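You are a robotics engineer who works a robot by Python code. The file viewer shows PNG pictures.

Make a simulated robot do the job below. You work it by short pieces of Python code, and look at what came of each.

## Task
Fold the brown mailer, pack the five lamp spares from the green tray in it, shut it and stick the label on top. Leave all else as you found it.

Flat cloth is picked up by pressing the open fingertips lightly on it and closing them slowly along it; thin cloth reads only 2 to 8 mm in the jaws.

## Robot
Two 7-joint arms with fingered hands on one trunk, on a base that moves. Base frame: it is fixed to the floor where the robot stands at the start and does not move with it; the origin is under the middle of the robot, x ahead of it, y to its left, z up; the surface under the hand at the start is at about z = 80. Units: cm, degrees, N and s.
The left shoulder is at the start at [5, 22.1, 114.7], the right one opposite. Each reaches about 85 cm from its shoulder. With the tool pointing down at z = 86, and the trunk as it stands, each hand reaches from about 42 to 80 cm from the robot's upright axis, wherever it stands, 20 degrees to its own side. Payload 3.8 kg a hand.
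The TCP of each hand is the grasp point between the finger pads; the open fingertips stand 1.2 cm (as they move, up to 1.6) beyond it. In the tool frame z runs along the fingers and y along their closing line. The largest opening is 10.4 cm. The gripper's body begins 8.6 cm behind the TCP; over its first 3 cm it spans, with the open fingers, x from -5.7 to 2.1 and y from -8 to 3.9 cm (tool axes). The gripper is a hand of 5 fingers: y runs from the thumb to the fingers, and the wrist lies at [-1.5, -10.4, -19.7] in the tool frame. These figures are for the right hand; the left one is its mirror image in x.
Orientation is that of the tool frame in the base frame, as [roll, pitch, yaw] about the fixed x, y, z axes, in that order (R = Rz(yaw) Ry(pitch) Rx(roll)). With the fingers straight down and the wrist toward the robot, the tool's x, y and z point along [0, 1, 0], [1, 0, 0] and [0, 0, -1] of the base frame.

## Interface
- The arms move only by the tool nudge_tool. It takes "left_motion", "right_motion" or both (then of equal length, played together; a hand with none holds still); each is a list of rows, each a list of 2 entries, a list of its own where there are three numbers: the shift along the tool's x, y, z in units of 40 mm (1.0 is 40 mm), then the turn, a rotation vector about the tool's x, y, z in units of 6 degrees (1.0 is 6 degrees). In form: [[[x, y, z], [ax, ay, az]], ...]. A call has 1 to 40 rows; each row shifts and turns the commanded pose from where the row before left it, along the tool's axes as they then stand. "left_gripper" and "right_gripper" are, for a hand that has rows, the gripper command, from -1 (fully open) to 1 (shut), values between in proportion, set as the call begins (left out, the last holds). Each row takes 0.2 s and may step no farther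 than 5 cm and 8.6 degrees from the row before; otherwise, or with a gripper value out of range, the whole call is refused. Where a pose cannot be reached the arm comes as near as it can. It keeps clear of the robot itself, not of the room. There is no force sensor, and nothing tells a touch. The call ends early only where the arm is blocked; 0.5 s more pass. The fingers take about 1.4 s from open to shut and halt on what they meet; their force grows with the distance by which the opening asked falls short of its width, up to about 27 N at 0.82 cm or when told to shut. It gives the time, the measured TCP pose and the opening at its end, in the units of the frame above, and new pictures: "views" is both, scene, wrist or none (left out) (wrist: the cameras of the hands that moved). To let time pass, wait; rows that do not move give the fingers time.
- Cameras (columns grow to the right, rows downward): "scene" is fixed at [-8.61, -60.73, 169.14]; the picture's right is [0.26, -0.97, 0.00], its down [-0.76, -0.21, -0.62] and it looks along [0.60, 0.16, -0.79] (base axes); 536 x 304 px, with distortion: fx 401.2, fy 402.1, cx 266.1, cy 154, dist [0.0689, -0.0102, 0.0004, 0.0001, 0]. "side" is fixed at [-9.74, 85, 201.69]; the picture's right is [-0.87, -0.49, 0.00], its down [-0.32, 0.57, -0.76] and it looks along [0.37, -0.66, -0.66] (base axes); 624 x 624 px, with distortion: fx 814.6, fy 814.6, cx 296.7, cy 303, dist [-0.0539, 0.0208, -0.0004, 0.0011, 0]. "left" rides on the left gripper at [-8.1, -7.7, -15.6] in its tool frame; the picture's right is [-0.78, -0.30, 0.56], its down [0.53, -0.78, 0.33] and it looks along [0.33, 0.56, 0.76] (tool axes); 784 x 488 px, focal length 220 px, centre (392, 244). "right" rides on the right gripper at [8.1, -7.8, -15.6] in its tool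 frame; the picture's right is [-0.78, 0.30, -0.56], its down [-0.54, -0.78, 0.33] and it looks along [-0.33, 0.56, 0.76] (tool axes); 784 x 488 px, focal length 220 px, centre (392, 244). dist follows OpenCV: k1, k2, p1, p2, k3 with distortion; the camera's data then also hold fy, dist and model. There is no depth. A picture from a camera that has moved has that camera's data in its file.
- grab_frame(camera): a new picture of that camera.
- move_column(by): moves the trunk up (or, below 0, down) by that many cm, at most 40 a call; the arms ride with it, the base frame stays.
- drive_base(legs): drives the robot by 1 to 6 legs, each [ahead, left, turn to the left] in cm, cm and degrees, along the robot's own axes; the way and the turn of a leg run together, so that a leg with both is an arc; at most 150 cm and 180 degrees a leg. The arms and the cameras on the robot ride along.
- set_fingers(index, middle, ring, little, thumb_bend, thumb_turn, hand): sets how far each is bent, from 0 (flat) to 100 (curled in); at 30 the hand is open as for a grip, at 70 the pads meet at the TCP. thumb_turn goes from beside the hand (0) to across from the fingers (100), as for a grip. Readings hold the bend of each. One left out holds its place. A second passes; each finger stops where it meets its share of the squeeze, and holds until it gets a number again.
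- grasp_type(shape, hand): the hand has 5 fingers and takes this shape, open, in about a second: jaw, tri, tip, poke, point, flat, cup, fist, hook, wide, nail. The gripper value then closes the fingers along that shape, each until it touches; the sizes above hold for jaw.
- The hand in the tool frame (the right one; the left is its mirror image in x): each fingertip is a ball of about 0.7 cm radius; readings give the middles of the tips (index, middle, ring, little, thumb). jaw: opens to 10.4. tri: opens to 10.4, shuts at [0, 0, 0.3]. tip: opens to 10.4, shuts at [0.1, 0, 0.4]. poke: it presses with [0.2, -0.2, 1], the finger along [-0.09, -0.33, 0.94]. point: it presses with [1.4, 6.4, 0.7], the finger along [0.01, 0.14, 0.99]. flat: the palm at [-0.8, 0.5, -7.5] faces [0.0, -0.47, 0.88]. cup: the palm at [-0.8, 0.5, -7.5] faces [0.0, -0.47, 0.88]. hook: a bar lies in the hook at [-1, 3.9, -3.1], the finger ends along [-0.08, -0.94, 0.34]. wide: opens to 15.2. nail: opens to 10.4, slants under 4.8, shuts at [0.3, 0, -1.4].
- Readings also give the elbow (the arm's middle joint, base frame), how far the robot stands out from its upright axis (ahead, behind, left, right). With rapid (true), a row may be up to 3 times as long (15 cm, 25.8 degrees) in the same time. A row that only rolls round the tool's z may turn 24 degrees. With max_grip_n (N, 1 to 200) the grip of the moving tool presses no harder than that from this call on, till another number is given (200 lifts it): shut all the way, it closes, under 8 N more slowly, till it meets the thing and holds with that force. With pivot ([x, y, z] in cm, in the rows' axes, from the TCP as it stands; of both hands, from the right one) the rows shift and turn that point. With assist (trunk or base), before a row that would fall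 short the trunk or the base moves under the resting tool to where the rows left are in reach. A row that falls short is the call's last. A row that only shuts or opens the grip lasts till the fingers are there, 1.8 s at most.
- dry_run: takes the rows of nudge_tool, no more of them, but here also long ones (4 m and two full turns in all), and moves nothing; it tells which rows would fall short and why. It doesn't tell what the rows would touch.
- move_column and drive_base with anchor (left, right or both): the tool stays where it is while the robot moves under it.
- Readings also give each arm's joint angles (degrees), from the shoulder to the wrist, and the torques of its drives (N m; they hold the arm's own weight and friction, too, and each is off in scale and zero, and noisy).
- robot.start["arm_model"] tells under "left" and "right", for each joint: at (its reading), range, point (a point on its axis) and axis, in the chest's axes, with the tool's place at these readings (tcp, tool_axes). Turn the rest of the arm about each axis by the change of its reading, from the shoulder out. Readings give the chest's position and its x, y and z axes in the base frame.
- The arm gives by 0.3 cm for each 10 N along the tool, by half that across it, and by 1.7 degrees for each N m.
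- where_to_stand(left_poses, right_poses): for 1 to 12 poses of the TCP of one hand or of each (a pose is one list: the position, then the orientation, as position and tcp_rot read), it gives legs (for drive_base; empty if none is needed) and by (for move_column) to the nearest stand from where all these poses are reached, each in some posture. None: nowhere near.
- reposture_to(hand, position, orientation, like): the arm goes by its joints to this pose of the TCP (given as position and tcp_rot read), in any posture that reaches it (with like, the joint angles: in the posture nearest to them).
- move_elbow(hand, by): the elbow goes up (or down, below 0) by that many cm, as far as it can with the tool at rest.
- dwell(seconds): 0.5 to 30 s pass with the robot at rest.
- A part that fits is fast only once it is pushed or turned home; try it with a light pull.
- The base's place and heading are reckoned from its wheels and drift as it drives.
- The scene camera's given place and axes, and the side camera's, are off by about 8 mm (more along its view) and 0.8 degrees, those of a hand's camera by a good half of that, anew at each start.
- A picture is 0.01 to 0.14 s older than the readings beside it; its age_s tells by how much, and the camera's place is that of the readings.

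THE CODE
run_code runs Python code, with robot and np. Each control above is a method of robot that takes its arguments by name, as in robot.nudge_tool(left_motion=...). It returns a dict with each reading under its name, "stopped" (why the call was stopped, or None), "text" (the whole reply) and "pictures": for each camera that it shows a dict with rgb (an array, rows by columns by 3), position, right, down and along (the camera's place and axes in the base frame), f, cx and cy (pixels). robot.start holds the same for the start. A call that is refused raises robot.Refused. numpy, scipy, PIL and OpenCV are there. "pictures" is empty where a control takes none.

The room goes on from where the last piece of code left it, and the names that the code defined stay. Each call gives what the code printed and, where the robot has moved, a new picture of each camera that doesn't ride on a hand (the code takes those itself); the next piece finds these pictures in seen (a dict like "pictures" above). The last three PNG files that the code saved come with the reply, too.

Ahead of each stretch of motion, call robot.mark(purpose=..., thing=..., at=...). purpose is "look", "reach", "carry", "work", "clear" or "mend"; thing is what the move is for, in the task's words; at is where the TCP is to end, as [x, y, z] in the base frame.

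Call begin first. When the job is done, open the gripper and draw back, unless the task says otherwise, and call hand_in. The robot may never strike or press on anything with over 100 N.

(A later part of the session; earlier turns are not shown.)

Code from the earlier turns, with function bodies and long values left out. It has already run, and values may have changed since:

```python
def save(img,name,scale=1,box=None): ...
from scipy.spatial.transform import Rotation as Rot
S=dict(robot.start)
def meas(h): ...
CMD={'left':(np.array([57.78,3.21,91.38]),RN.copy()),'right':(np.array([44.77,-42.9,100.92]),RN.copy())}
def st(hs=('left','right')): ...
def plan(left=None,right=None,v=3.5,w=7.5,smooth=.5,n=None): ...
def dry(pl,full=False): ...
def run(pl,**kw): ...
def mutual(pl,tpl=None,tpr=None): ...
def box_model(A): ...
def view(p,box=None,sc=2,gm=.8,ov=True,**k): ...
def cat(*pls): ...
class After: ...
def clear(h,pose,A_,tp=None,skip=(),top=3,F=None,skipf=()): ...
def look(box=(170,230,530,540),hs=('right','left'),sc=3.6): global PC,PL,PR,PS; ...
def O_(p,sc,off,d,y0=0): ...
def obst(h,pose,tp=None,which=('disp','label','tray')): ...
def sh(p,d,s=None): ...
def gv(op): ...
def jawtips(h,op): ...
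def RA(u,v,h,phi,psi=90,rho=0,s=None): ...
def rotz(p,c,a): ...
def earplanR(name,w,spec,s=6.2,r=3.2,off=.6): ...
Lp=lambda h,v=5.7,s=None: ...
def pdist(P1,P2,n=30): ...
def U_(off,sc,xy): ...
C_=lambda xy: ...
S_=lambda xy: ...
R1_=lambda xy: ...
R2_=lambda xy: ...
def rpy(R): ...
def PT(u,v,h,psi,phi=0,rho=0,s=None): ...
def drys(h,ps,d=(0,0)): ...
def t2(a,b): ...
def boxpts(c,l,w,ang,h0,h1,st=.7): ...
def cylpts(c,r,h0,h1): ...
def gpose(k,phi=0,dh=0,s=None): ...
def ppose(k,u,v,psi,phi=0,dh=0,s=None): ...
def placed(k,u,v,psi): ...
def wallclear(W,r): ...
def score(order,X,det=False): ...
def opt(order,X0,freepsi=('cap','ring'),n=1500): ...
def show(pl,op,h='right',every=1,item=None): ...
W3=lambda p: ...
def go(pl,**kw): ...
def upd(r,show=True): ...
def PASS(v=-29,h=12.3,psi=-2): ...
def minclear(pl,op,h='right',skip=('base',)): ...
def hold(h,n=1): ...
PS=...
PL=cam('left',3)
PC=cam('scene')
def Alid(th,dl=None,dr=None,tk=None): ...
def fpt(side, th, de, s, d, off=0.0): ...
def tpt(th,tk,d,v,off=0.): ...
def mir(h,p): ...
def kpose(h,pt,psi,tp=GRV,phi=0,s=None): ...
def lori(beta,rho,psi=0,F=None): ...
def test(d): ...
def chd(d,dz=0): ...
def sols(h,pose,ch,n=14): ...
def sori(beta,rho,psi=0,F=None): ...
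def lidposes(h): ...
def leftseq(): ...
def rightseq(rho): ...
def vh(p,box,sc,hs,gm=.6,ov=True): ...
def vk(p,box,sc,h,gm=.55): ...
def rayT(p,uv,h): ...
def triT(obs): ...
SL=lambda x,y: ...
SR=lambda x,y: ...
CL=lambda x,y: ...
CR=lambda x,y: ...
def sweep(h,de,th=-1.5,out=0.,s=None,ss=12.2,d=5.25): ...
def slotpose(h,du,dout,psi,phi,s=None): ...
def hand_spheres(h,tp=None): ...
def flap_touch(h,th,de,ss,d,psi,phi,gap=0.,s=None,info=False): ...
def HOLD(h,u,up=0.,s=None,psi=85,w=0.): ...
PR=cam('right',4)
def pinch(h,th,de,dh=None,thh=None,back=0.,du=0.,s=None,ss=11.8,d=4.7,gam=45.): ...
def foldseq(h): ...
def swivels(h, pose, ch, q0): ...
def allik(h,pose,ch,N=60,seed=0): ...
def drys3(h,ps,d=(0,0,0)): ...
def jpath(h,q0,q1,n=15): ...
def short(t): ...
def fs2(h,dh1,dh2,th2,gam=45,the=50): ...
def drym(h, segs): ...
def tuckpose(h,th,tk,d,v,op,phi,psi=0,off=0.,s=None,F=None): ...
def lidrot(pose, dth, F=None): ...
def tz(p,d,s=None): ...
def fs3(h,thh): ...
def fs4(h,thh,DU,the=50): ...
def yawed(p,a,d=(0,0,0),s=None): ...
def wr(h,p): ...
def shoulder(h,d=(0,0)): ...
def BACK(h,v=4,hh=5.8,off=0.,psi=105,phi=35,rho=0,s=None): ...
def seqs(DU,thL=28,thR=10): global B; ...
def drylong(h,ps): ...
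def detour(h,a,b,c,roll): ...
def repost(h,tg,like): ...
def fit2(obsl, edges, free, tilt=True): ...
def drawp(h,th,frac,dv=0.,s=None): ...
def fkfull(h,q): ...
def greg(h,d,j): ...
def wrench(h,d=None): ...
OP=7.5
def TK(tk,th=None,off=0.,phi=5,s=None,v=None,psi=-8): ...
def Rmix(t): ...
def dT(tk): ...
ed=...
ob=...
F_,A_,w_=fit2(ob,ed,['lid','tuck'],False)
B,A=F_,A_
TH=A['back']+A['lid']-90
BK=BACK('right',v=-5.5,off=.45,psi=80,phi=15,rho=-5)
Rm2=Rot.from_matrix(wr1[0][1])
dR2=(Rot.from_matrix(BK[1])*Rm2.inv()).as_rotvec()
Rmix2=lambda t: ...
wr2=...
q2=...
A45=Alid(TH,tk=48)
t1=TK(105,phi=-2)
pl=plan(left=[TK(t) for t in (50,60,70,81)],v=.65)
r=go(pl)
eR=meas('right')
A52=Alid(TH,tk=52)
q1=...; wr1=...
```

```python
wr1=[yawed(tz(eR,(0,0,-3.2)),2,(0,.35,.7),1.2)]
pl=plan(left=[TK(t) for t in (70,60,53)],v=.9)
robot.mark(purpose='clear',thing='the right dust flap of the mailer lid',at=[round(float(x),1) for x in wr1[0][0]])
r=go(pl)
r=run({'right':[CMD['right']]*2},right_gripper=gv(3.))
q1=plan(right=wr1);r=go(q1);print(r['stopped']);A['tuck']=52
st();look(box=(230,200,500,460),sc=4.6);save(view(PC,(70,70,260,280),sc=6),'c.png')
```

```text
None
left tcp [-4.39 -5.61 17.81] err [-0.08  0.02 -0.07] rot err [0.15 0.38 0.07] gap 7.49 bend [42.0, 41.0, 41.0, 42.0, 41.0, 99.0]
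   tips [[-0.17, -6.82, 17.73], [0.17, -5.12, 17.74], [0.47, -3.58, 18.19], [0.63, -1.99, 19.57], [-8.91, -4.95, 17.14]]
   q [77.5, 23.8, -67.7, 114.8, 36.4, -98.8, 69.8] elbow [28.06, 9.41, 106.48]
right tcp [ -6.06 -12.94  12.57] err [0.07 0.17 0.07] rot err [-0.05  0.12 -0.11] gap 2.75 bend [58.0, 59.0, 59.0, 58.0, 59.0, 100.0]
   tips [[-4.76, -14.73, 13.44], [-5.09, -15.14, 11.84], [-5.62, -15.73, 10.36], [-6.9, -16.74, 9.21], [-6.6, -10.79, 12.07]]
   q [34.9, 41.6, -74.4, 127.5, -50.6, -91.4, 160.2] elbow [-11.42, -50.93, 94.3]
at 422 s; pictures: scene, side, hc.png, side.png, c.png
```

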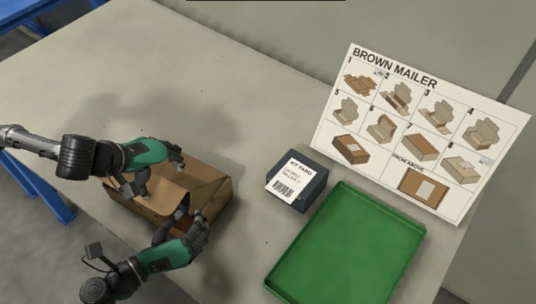

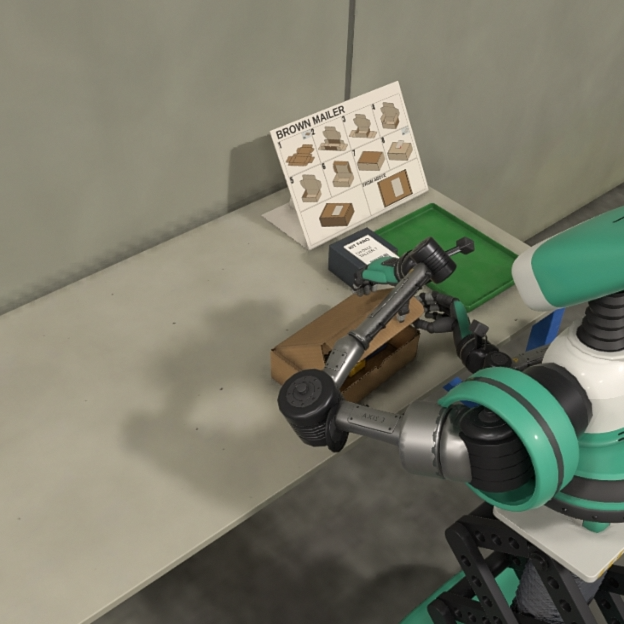

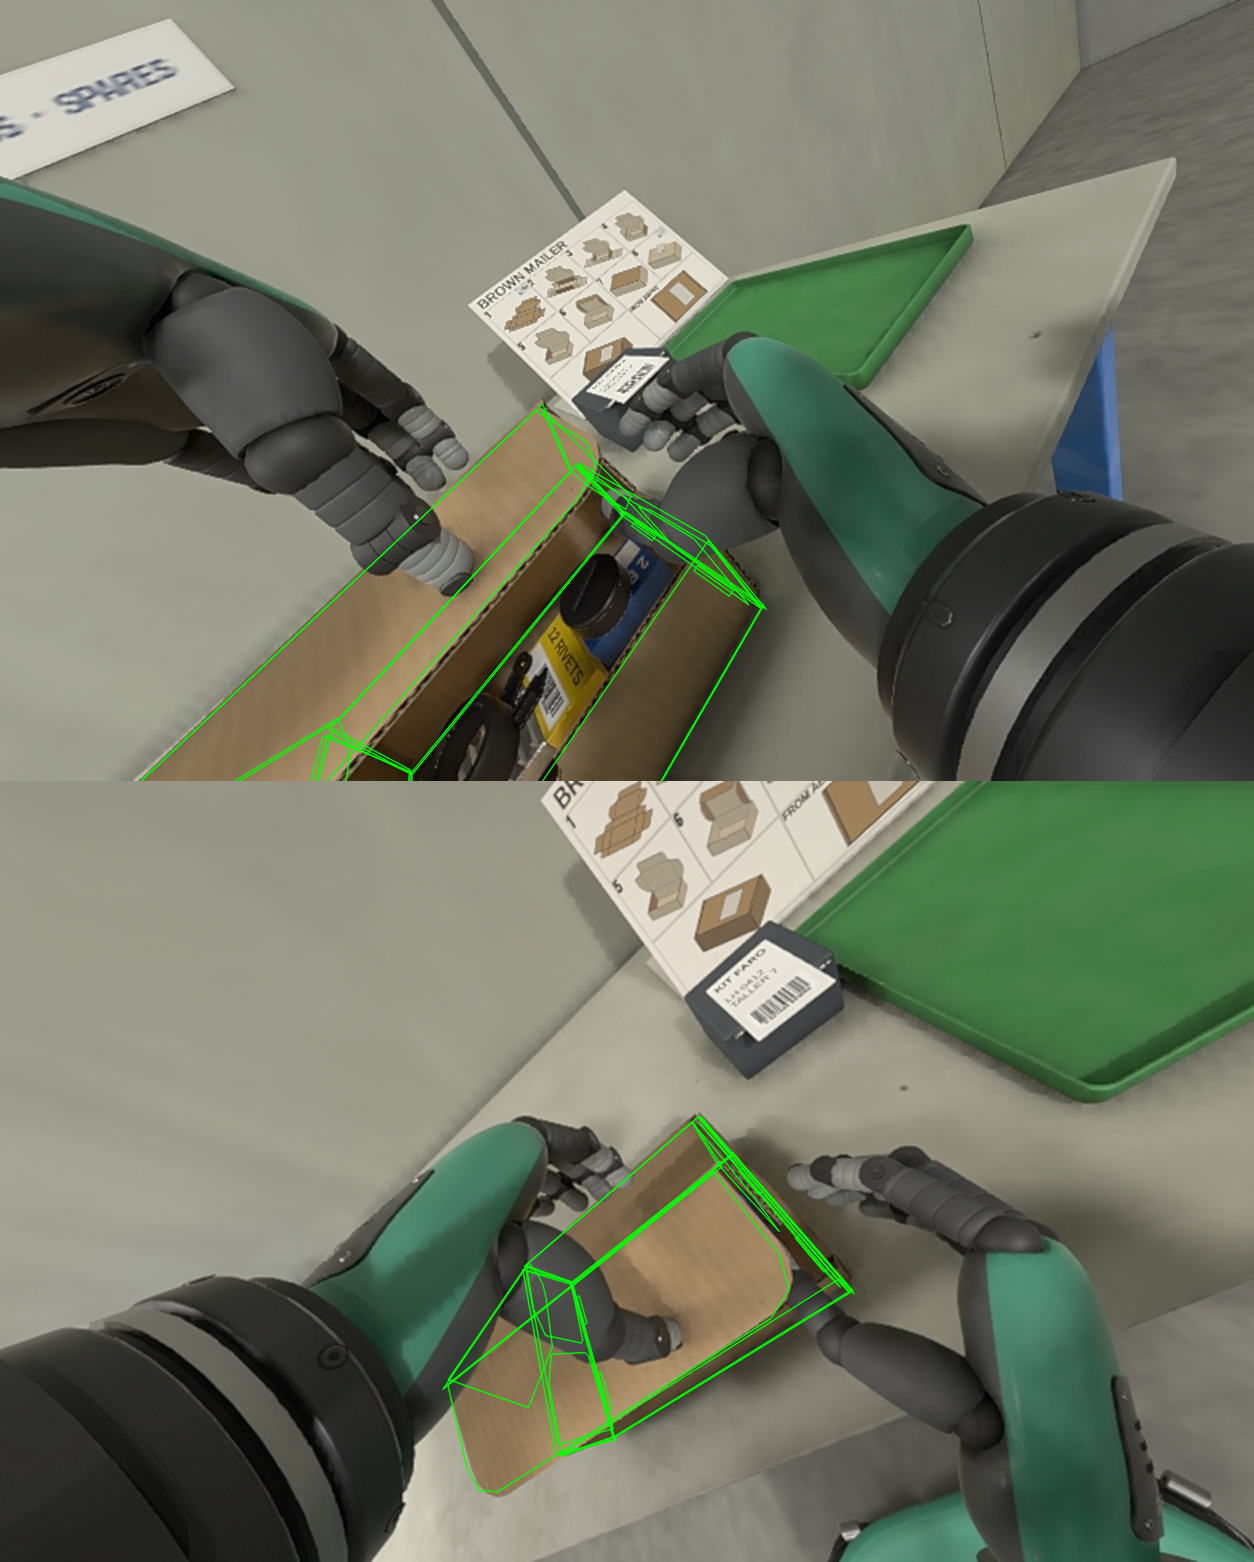

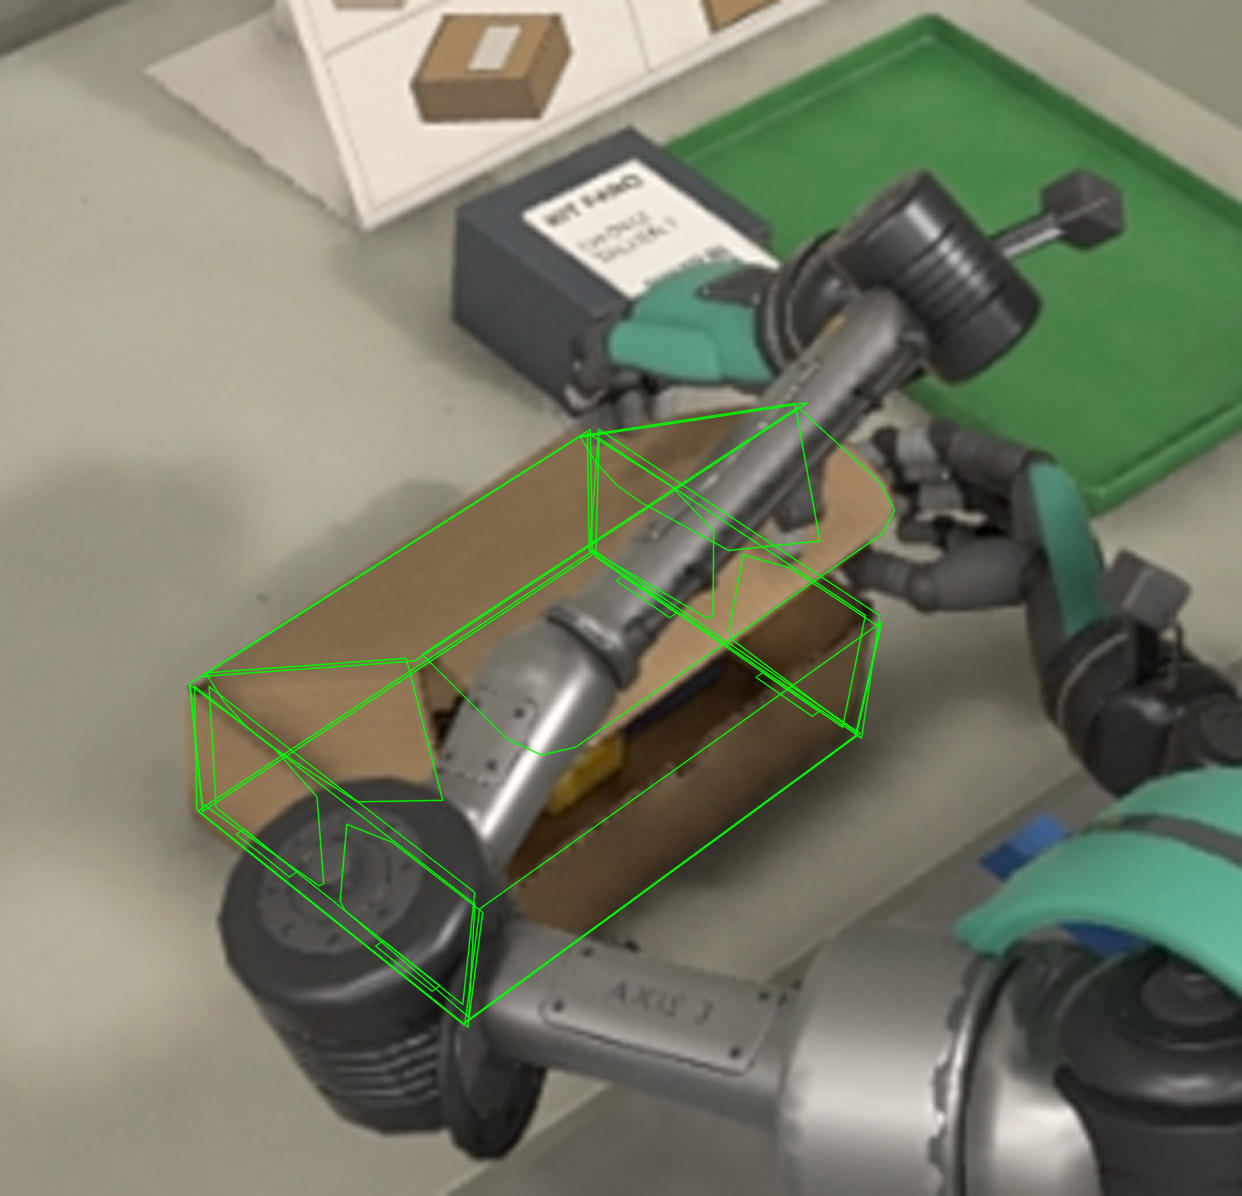

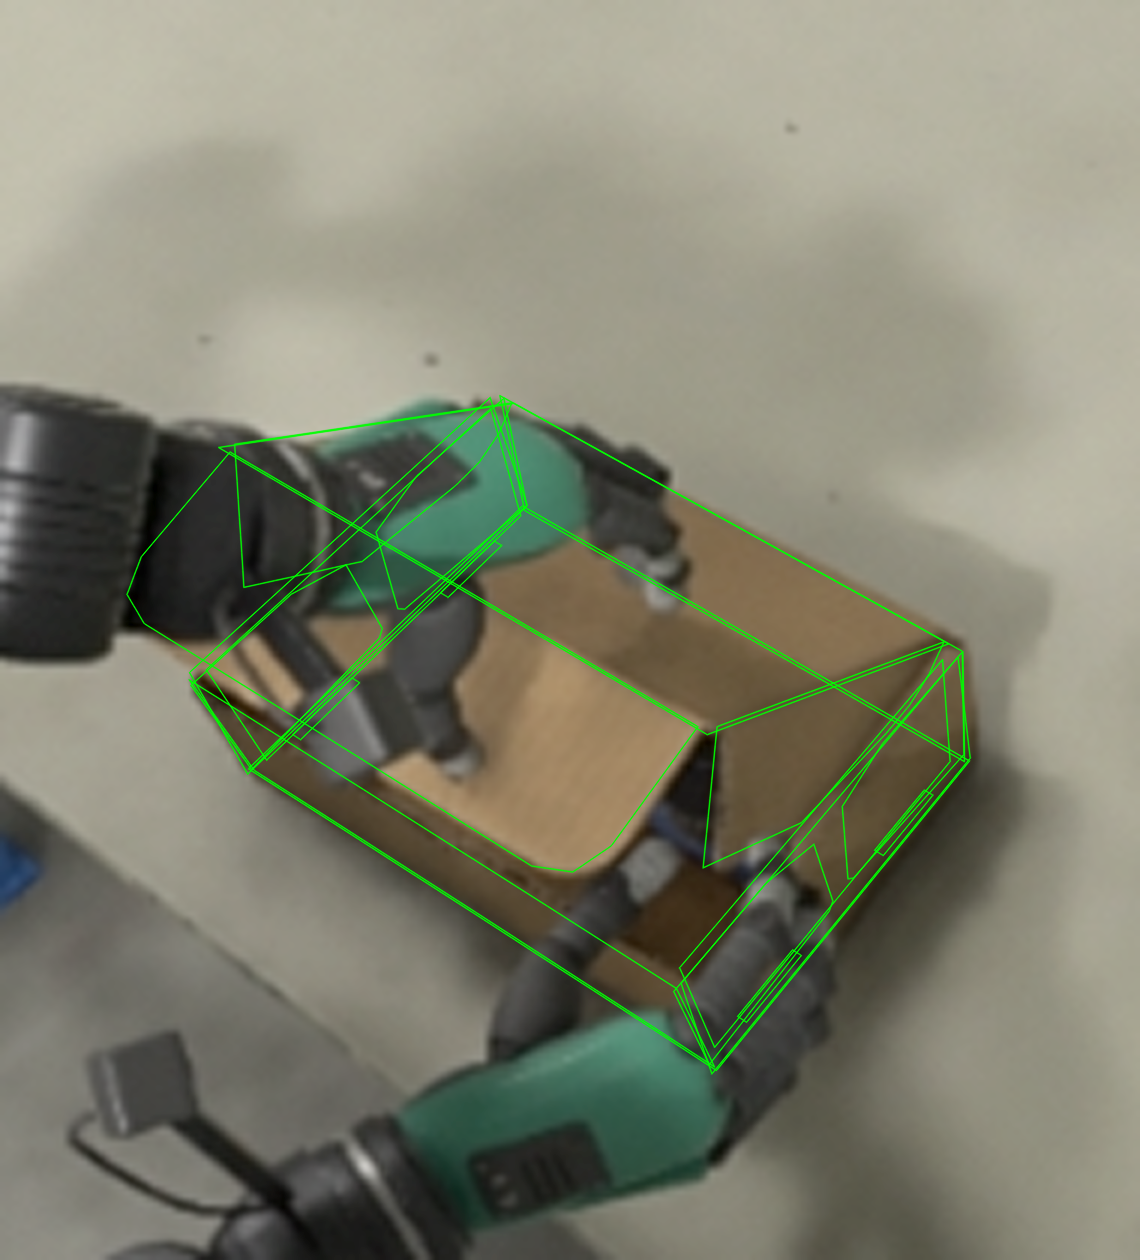

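```python
BK=BACK('right',v=-5.5,off=.45,psi=80,phi=15,rho=-5)
Rm2=Rot.from_matrix(CMD['right'][1]);dR2=(Rot.from_matrix(BK[1])*Rm2.inv()).as_rotvec()
wr2=[(B.w((-6.6,-16.5,12.8)),Rmix2(.06)),(B.w((-1,-18,13)),Rmix2(.25)),(B.w((8,-16,12.5)),Rmix2(.6)),(B.w((12.8,-10,10)),Rmix2(.9)),sh(BK,(1.8,0,.3)),sh(BK,(.7,0,0),.8)]
q2=plan(right=wr2,v=3.,w=7.5)
print([clear('right',p,A,jawtips('right',3.),top=1)[0][0] for p in q2['right'][:6]],[clear('right',p,A,'shut',top=1)[0][0] for p in q2['right']],min(obst('right',p,'shut')[0] for p in q2['right']),mutual(q2,jawtips('left',OP),'shut'))
robot.mark(purpose='reach',thing='the back wall of the mailer',at=[round(float(x),1) for x in q2['right'][-1][0]])
r=go(q2,right_gripper=1,max_grip_n=15);print(r['stopped'])
st();look(box=(230,200,500,460),sc=4.6);save(view(PC,(70,70,300,280),sc=5.4),'c.png')
```

```text
[0.9, 2.0, 2.7, 3.1, 3.8, 4.1] [1.1, 3.1, 3.8, 4.2, 4.8, 5.0, 4.6, 4.2, 4.0, 3.9, 4.0, 4.0, 3.6, 3.1, 2.7, 2.7, 2.9, 2.8, 1.9, 1.2, 0.6, 0.5] (4.2, 'label', 'little') (6.7, 0, 'thumb', 'thumb')
None
left tcp [-4.39 -5.6  17.8 ] err [-0.08  0.03 -0.08] rot err [0.14 0.28 0.17] gap 7.31 bend [42.0, 41.0, 41.0, 42.0, 42.0, 99.0]
   tips [[-0.17, -6.8, 17.72], [0.17, -5.1, 17.74], [0.47, -3.56, 18.19], [0.62, -1.97, 19.57], [-8.76, -4.97, 17.17]]
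   q [77.3, 23.9, -67.8, 114.8, 36.2, -98.6, 69.9] elbow [28.28, 9.76, 106.31]
right tcp [11.28 -6.1   6.17] err [-0.08  0.04  0.05] rot err [-0.09 -0.16 -0.14] gap 0.0 bend [70.0, 71.0, 71.0, 71.0, 71.0, 100.0]
   tips [[10.86, -5.44, 5.8], [12.46, -5.73, 6.24], [14.17, -6.3, 6.5], [15.38, -6.68, 7.93], [11.37, -6.19, 6.06]]
   q [70.3, 14.4, -51.6, 47.5, -84.1, 64.6, 108.6] elbow [6.9, -44.96, 103.46]
at 427 s; pictures: scene, side, hc.png, side.png, c.png
```

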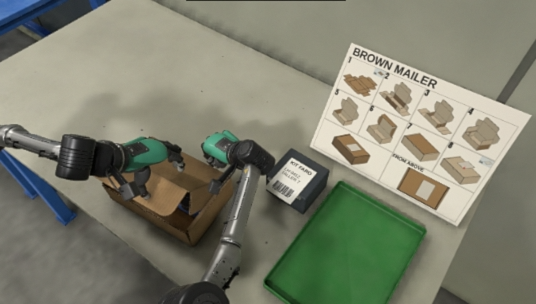

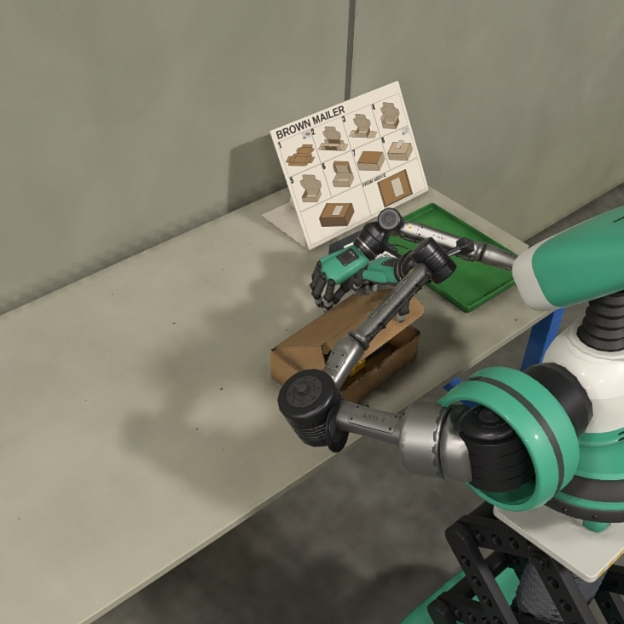

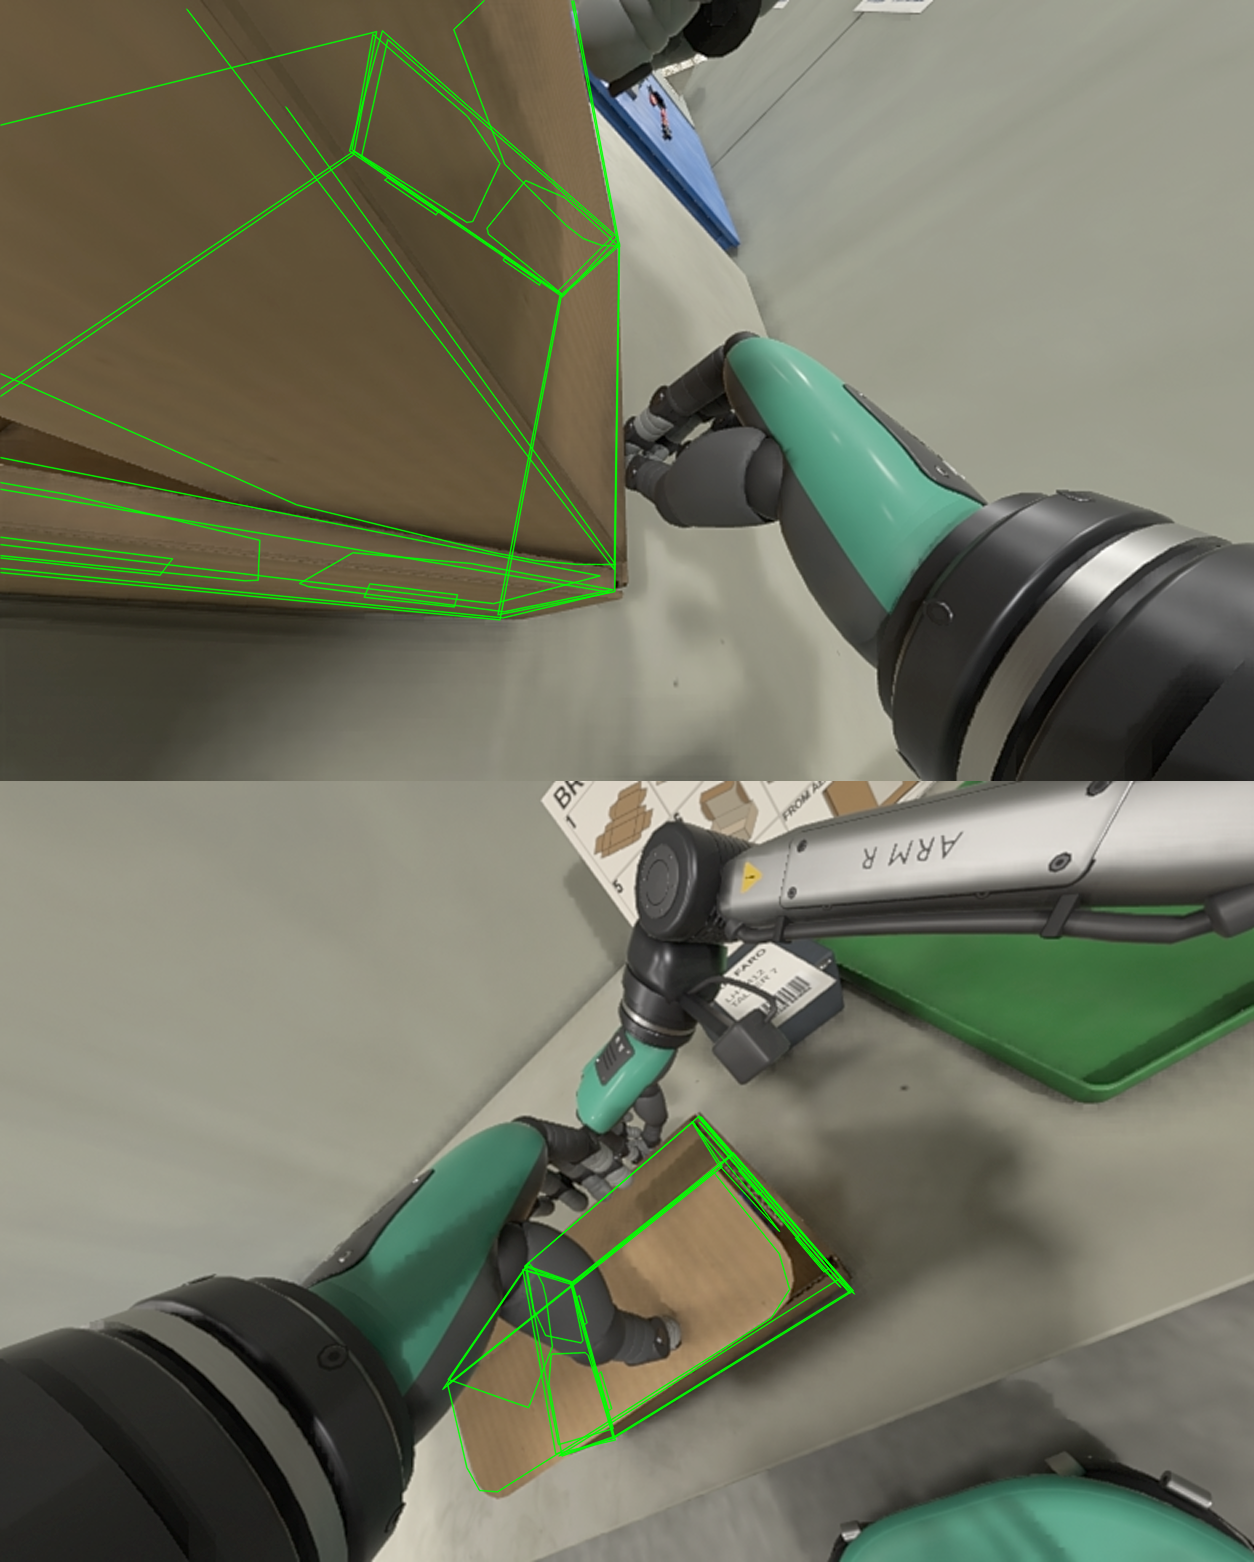

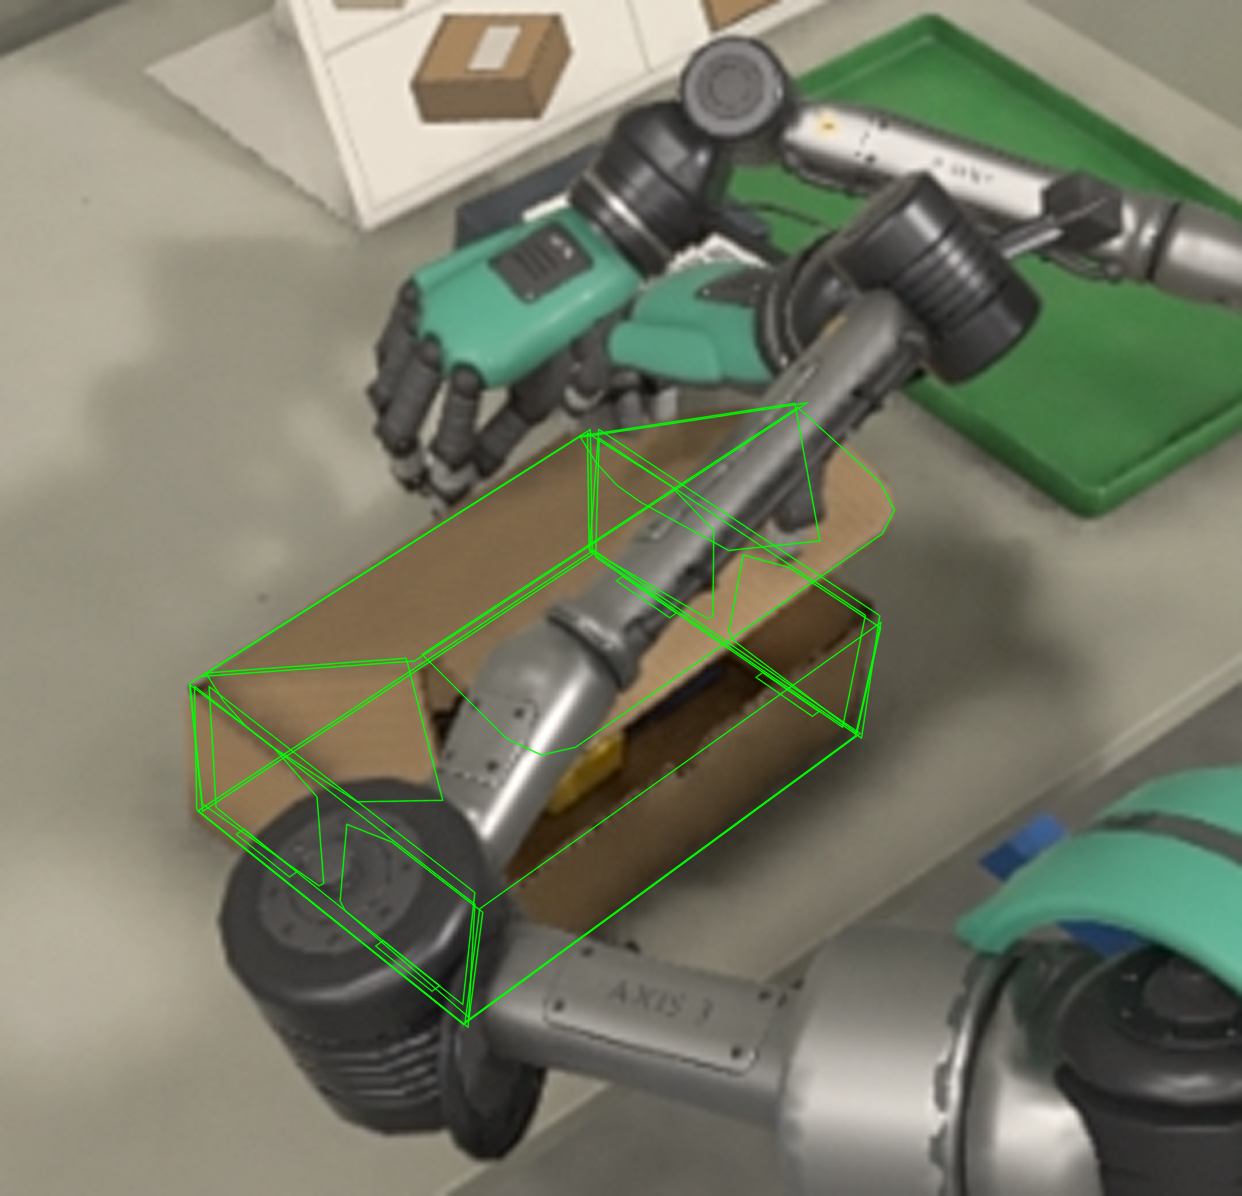

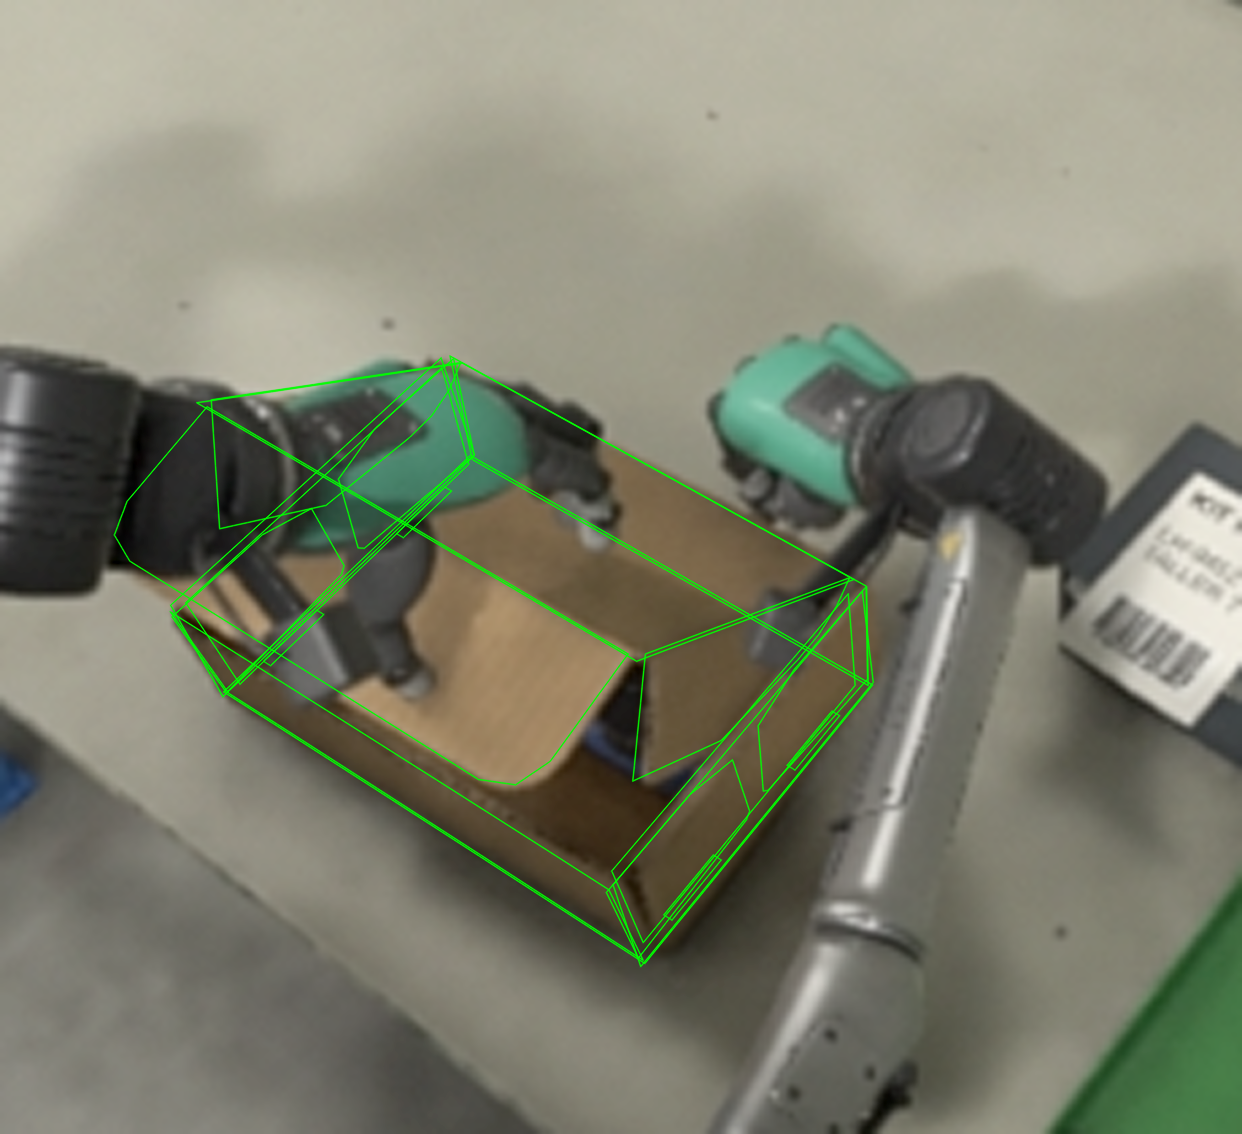

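```python
save(view(PL,(260,190,560,450),sc=4.2,ov=False,gm=.6),'a.png')
save(view(PC,(90,125,250,260),sc=7.5,ov=False,gm=.6),'b.png')
save(view(PS,(260,280,440,430),sc=6.8,ov=False,gm=.7),'c.png')
```

```text
at 427 s; pictures: a.png, b.png, c.png
```

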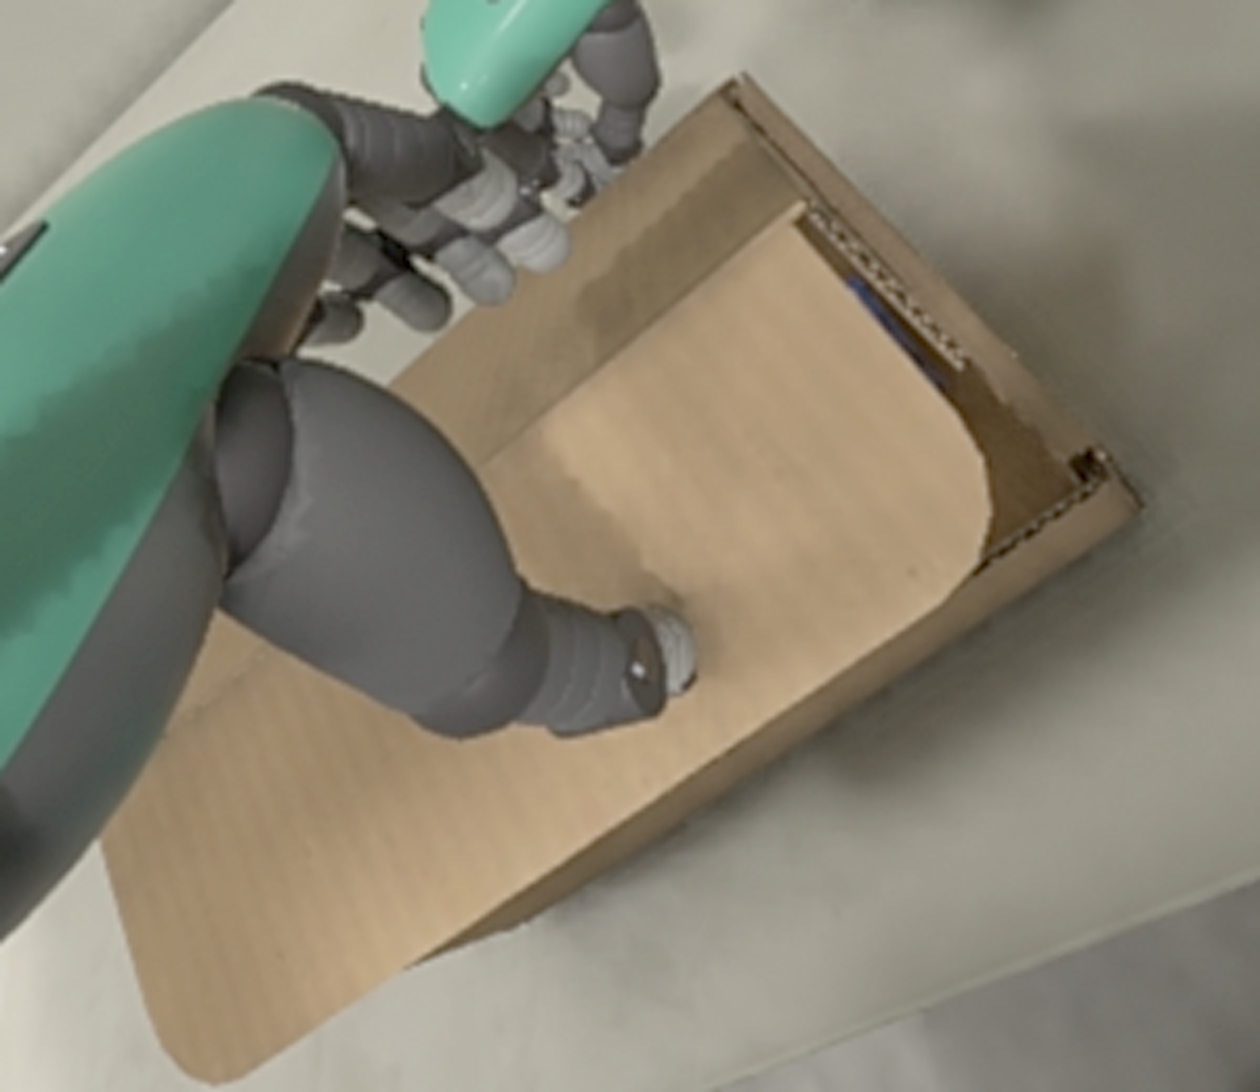

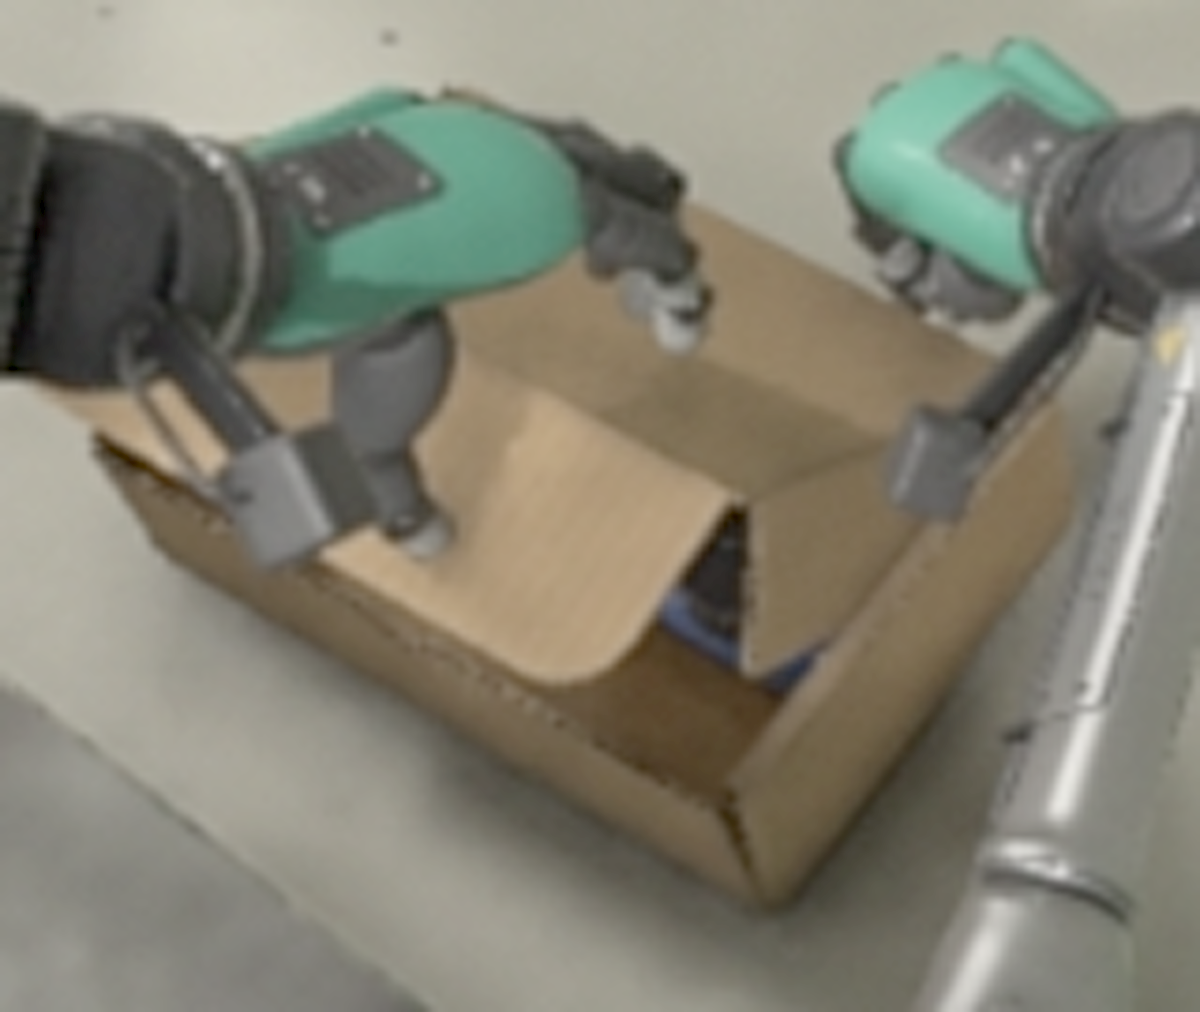

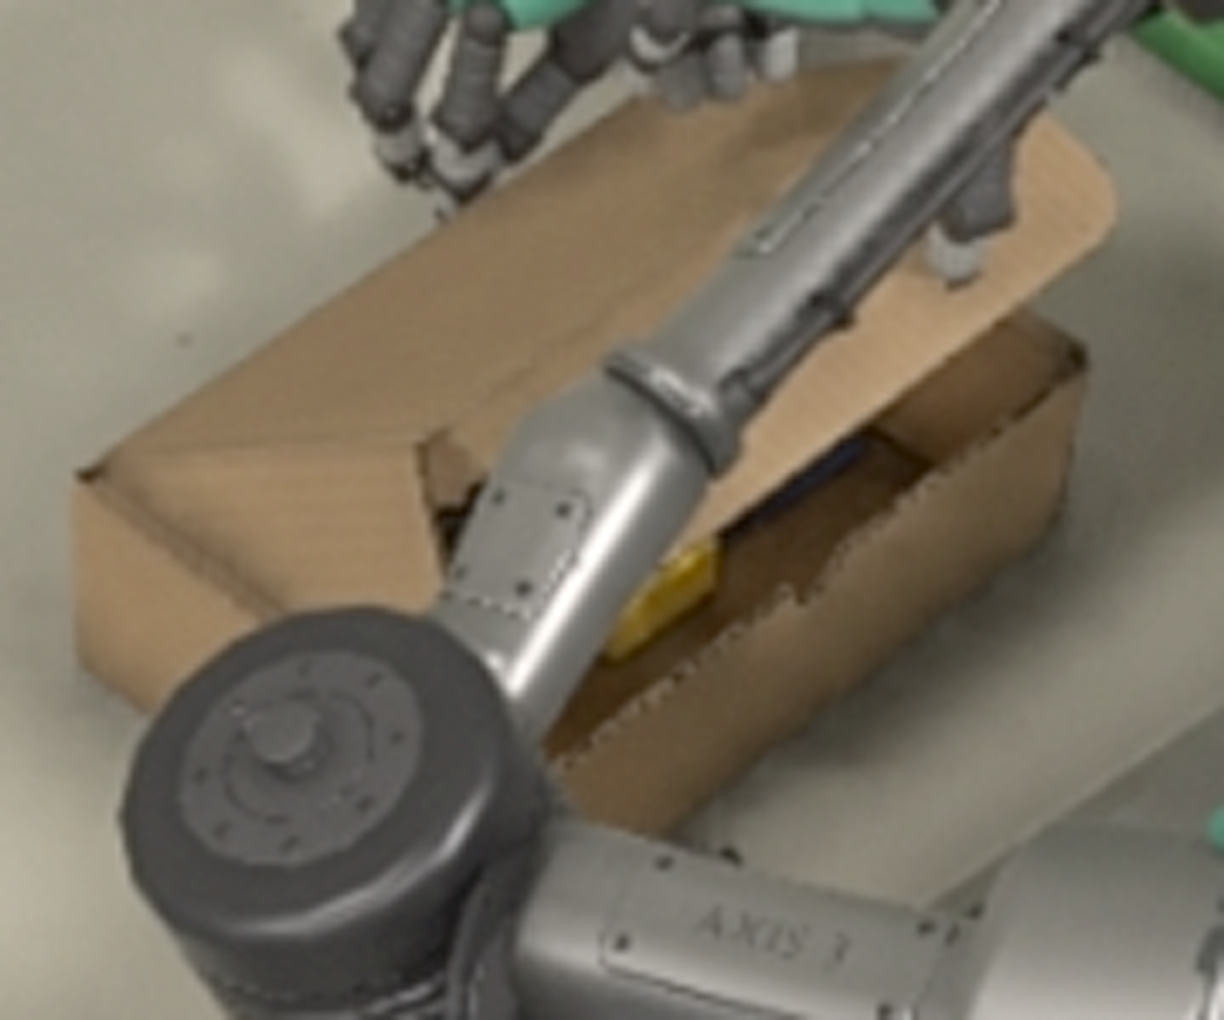

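```python
ob=O_(PL,4.2,(260,190),[(('lid',3),(803,203)),(('lid',0),(728,88)),(('sR',2),(745,76)),(('front',3),(1108,470)),(('sR',3),(1105,452)),(('sR',0),(1142,503)),(('dR',5),(965,362))])
ob+=O_(PC,7.5,(90,125),[(('front',2),(98,447)),(('front',1),(160,548)),(('front',3),(725,803)),(('sR',0),(775,905)),(('sR',1),(1072,505)),(('sR',2),(1058,400)),(('lid',3),(740,500)),(('dR',5),(748,672))])
ob+=O_(PS,6.8,(260,280),[(('sL',2),(80,478)),(('sL',1),(84,660)),(('front',3),(1082,368)),(('front',0),(1058,520)),(('lid',2),(428,440))])
ob+=O_(PR,1.6,(0,0),[(('sR',2),(620,594)),(('sR',1),(503,622))])
ed=O_(PL,4.2,(260,190),[(('tuck',4,5),(410,965)),(('tuck',4,5),(900,625)),(('lid',2,3),(180,722))])+O_(PC,7.5,(90,125),[(('tuck',4,5),(325,558)),(('tuck',4,5),(515,665))])+O_(PS,6.8,(260,280),[(('tuck',4,5),(715,530)),(('tuck',4,5),(1020,305)),(('front',2,3),(560,765))])
F_,A_,w_=fit2(ob,ed,['lid','tuck','front','dR'],False)
B,A=F_,A_;TH=A['back']+A['lid']-90
M=box_model(A);print('front top',M['front'][2].round(2),'hinge',M['lid'][0].round(2))
print(clear('right',meas('right'),A,'shut',top=4),clear('left',meas('left'),A,top=3))
Rm,tm=M['_tuck'];l=(B.l(np.array(S['left_fingertips'])@meas('left')[1].T+meas('left')[0])-tm)@Rm;print('thumb on tuck',(l[4]-[32.35,0,0]).round(2))
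for th,tk in((TH,104),(60,104),(64,104),(67,104),(70,104),(72,104)):
    M=box_model(Alid(th,tk=tk));print(th,tk,'tip',M['tuck'][4].round(1),'thumb',tpt(th,tk,dT(tk),0,.72).round(1))
```

```text
in B0 [5.64 0.76 0.  ] yaw -0.14 tilt [ 0. -0.] {'lid': 58.8, 'tuck': 50.3, 'front': 87.5, 'dR': 89.1} theta 53.3 resid [3.2 2.  1.2 0.7 3.4 4.8 0.7 0.5 2.4 1.3 3.  2.5 0.4 2.1 0.7 1.3 1.2 2.1 1.1 0.4 0.3 6.5 1.5 0.2 1.6 0.3 0.2 0.1 0.1 1. ]
front top [-8.65 12.55  7.6 ] hinge [  9.08 -11.8    7.49]
[(0.0, 'back', 'thumb'), (0.0, 'lid', 'thumb'), (0.6, 'lid', 'index'), (0.6, 'back', 'index')] [(0.3, 'tuck', 'thumb'), (1.7, 'lid', 'index'), (2.0, 'lid', 'middle')]
thumb on tuck [ 4.96 -4.49 -0.87]
53.30000000000001 104 tip [-6.6  9.3 11. ] thumb [-6.5  0.  13.7]
60 104 tip [-6.9  9.3  9.1] thumb [-7.1  0.  11.9]
64 104 tip [-7.   9.3  8. ] thumb [-7.3  0.  10.7]
67 104 tip [-7.   9.3  7.2] thumb [-7.5  0.   9.8]
70 104 tip [-6.9  9.3  6.3] thumb [-7.6  0.   9. ]
72 104 tip [-6.9  9.3  5.8] thumb [-7.6  0.   8.4]
at 427 s; pictures: none, as the robot has not moved
```

```python
VT=-4.6
def dT(tk): return 4.96-.0125*(tk-52)
wp=[TK(65,53.3,phi=4,psi=-8,off=.1),TK(80,53.5,phi=3,psi=-7,off=.05),TK(94,54.5,phi=2,psi=-6),TK(104,56,phi=2,psi=-5)]
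t1=wp[-1];wp+=[lidrot(t1,5)]
pl=plan(left=wp,v=.65,w=3)
print(len(pl['left']),mutual(pl,jawtips('left',OP),'shut'),clear('left',wp[-1],Alid(61,tk=104),jawtips('left',OP),top=4))
robot.mark(purpose='work',thing='the tuck flap of the mailer lid',at=[round(float(x),1) for x in pl['left'][-1][0]])
r=go(pl);print(r['stopped']);A=Alid(61,tk=101)
st();look(box=(230,200,500,460),sc=4.6);save(view(PC,(70,70,300,280),sc=5.4),'c.png')
```

```text
12 (4.7, 8, 'middle', 'palm') [(0.2, 'lid', 'index'), (0.2, 'tuck', 'thumb'), (0.2, 'lid', 'middle'), (0.6, 'lid', 'ring')]
None
left tcp [-2.85 -5.04 12.35] err [-0.17 -0.04 -0.01] rot err [-0.14 -0.01 -0.07] gap 7.53 bend [41.0, 41.0, 41.0, 42.0, 41.0, 99.0]
   tips [[1.57, -5.96, 12.42], [1.81, -4.37, 12.48], [1.88, -2.77, 12.93], [1.91, -1.17, 14.31], [-7.21, -4.63, 11.54]]
   q [72.5, 24.1, -72.6, 111.5, 26.9, -94.2, 73.9] elbow [27.28, 10.09, 103.83]
right tcp [10.91 -6.17  6.21] err [-0.09  0.02  0.09] rot err [ 0.03 -0.08 -0.13] gap 0.0 bend [70.0, 71.0, 71.0, 71.0, 70.0, 100.0]
   tips [[10.38, -5.55, 5.78], [12.16, -5.84, 6.2], [13.79, -6.45, 6.54], [14.99, -6.87, 7.96], [11.08, -6.31, 6.04]]
   q [70.4, 14.3, -51.5, 47.3, -84.0, 64.7, 108.5] elbow [6.9, -44.96, 103.46]
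at 430 s; pictures: scene, side, hc.png, side.png, c.png
```

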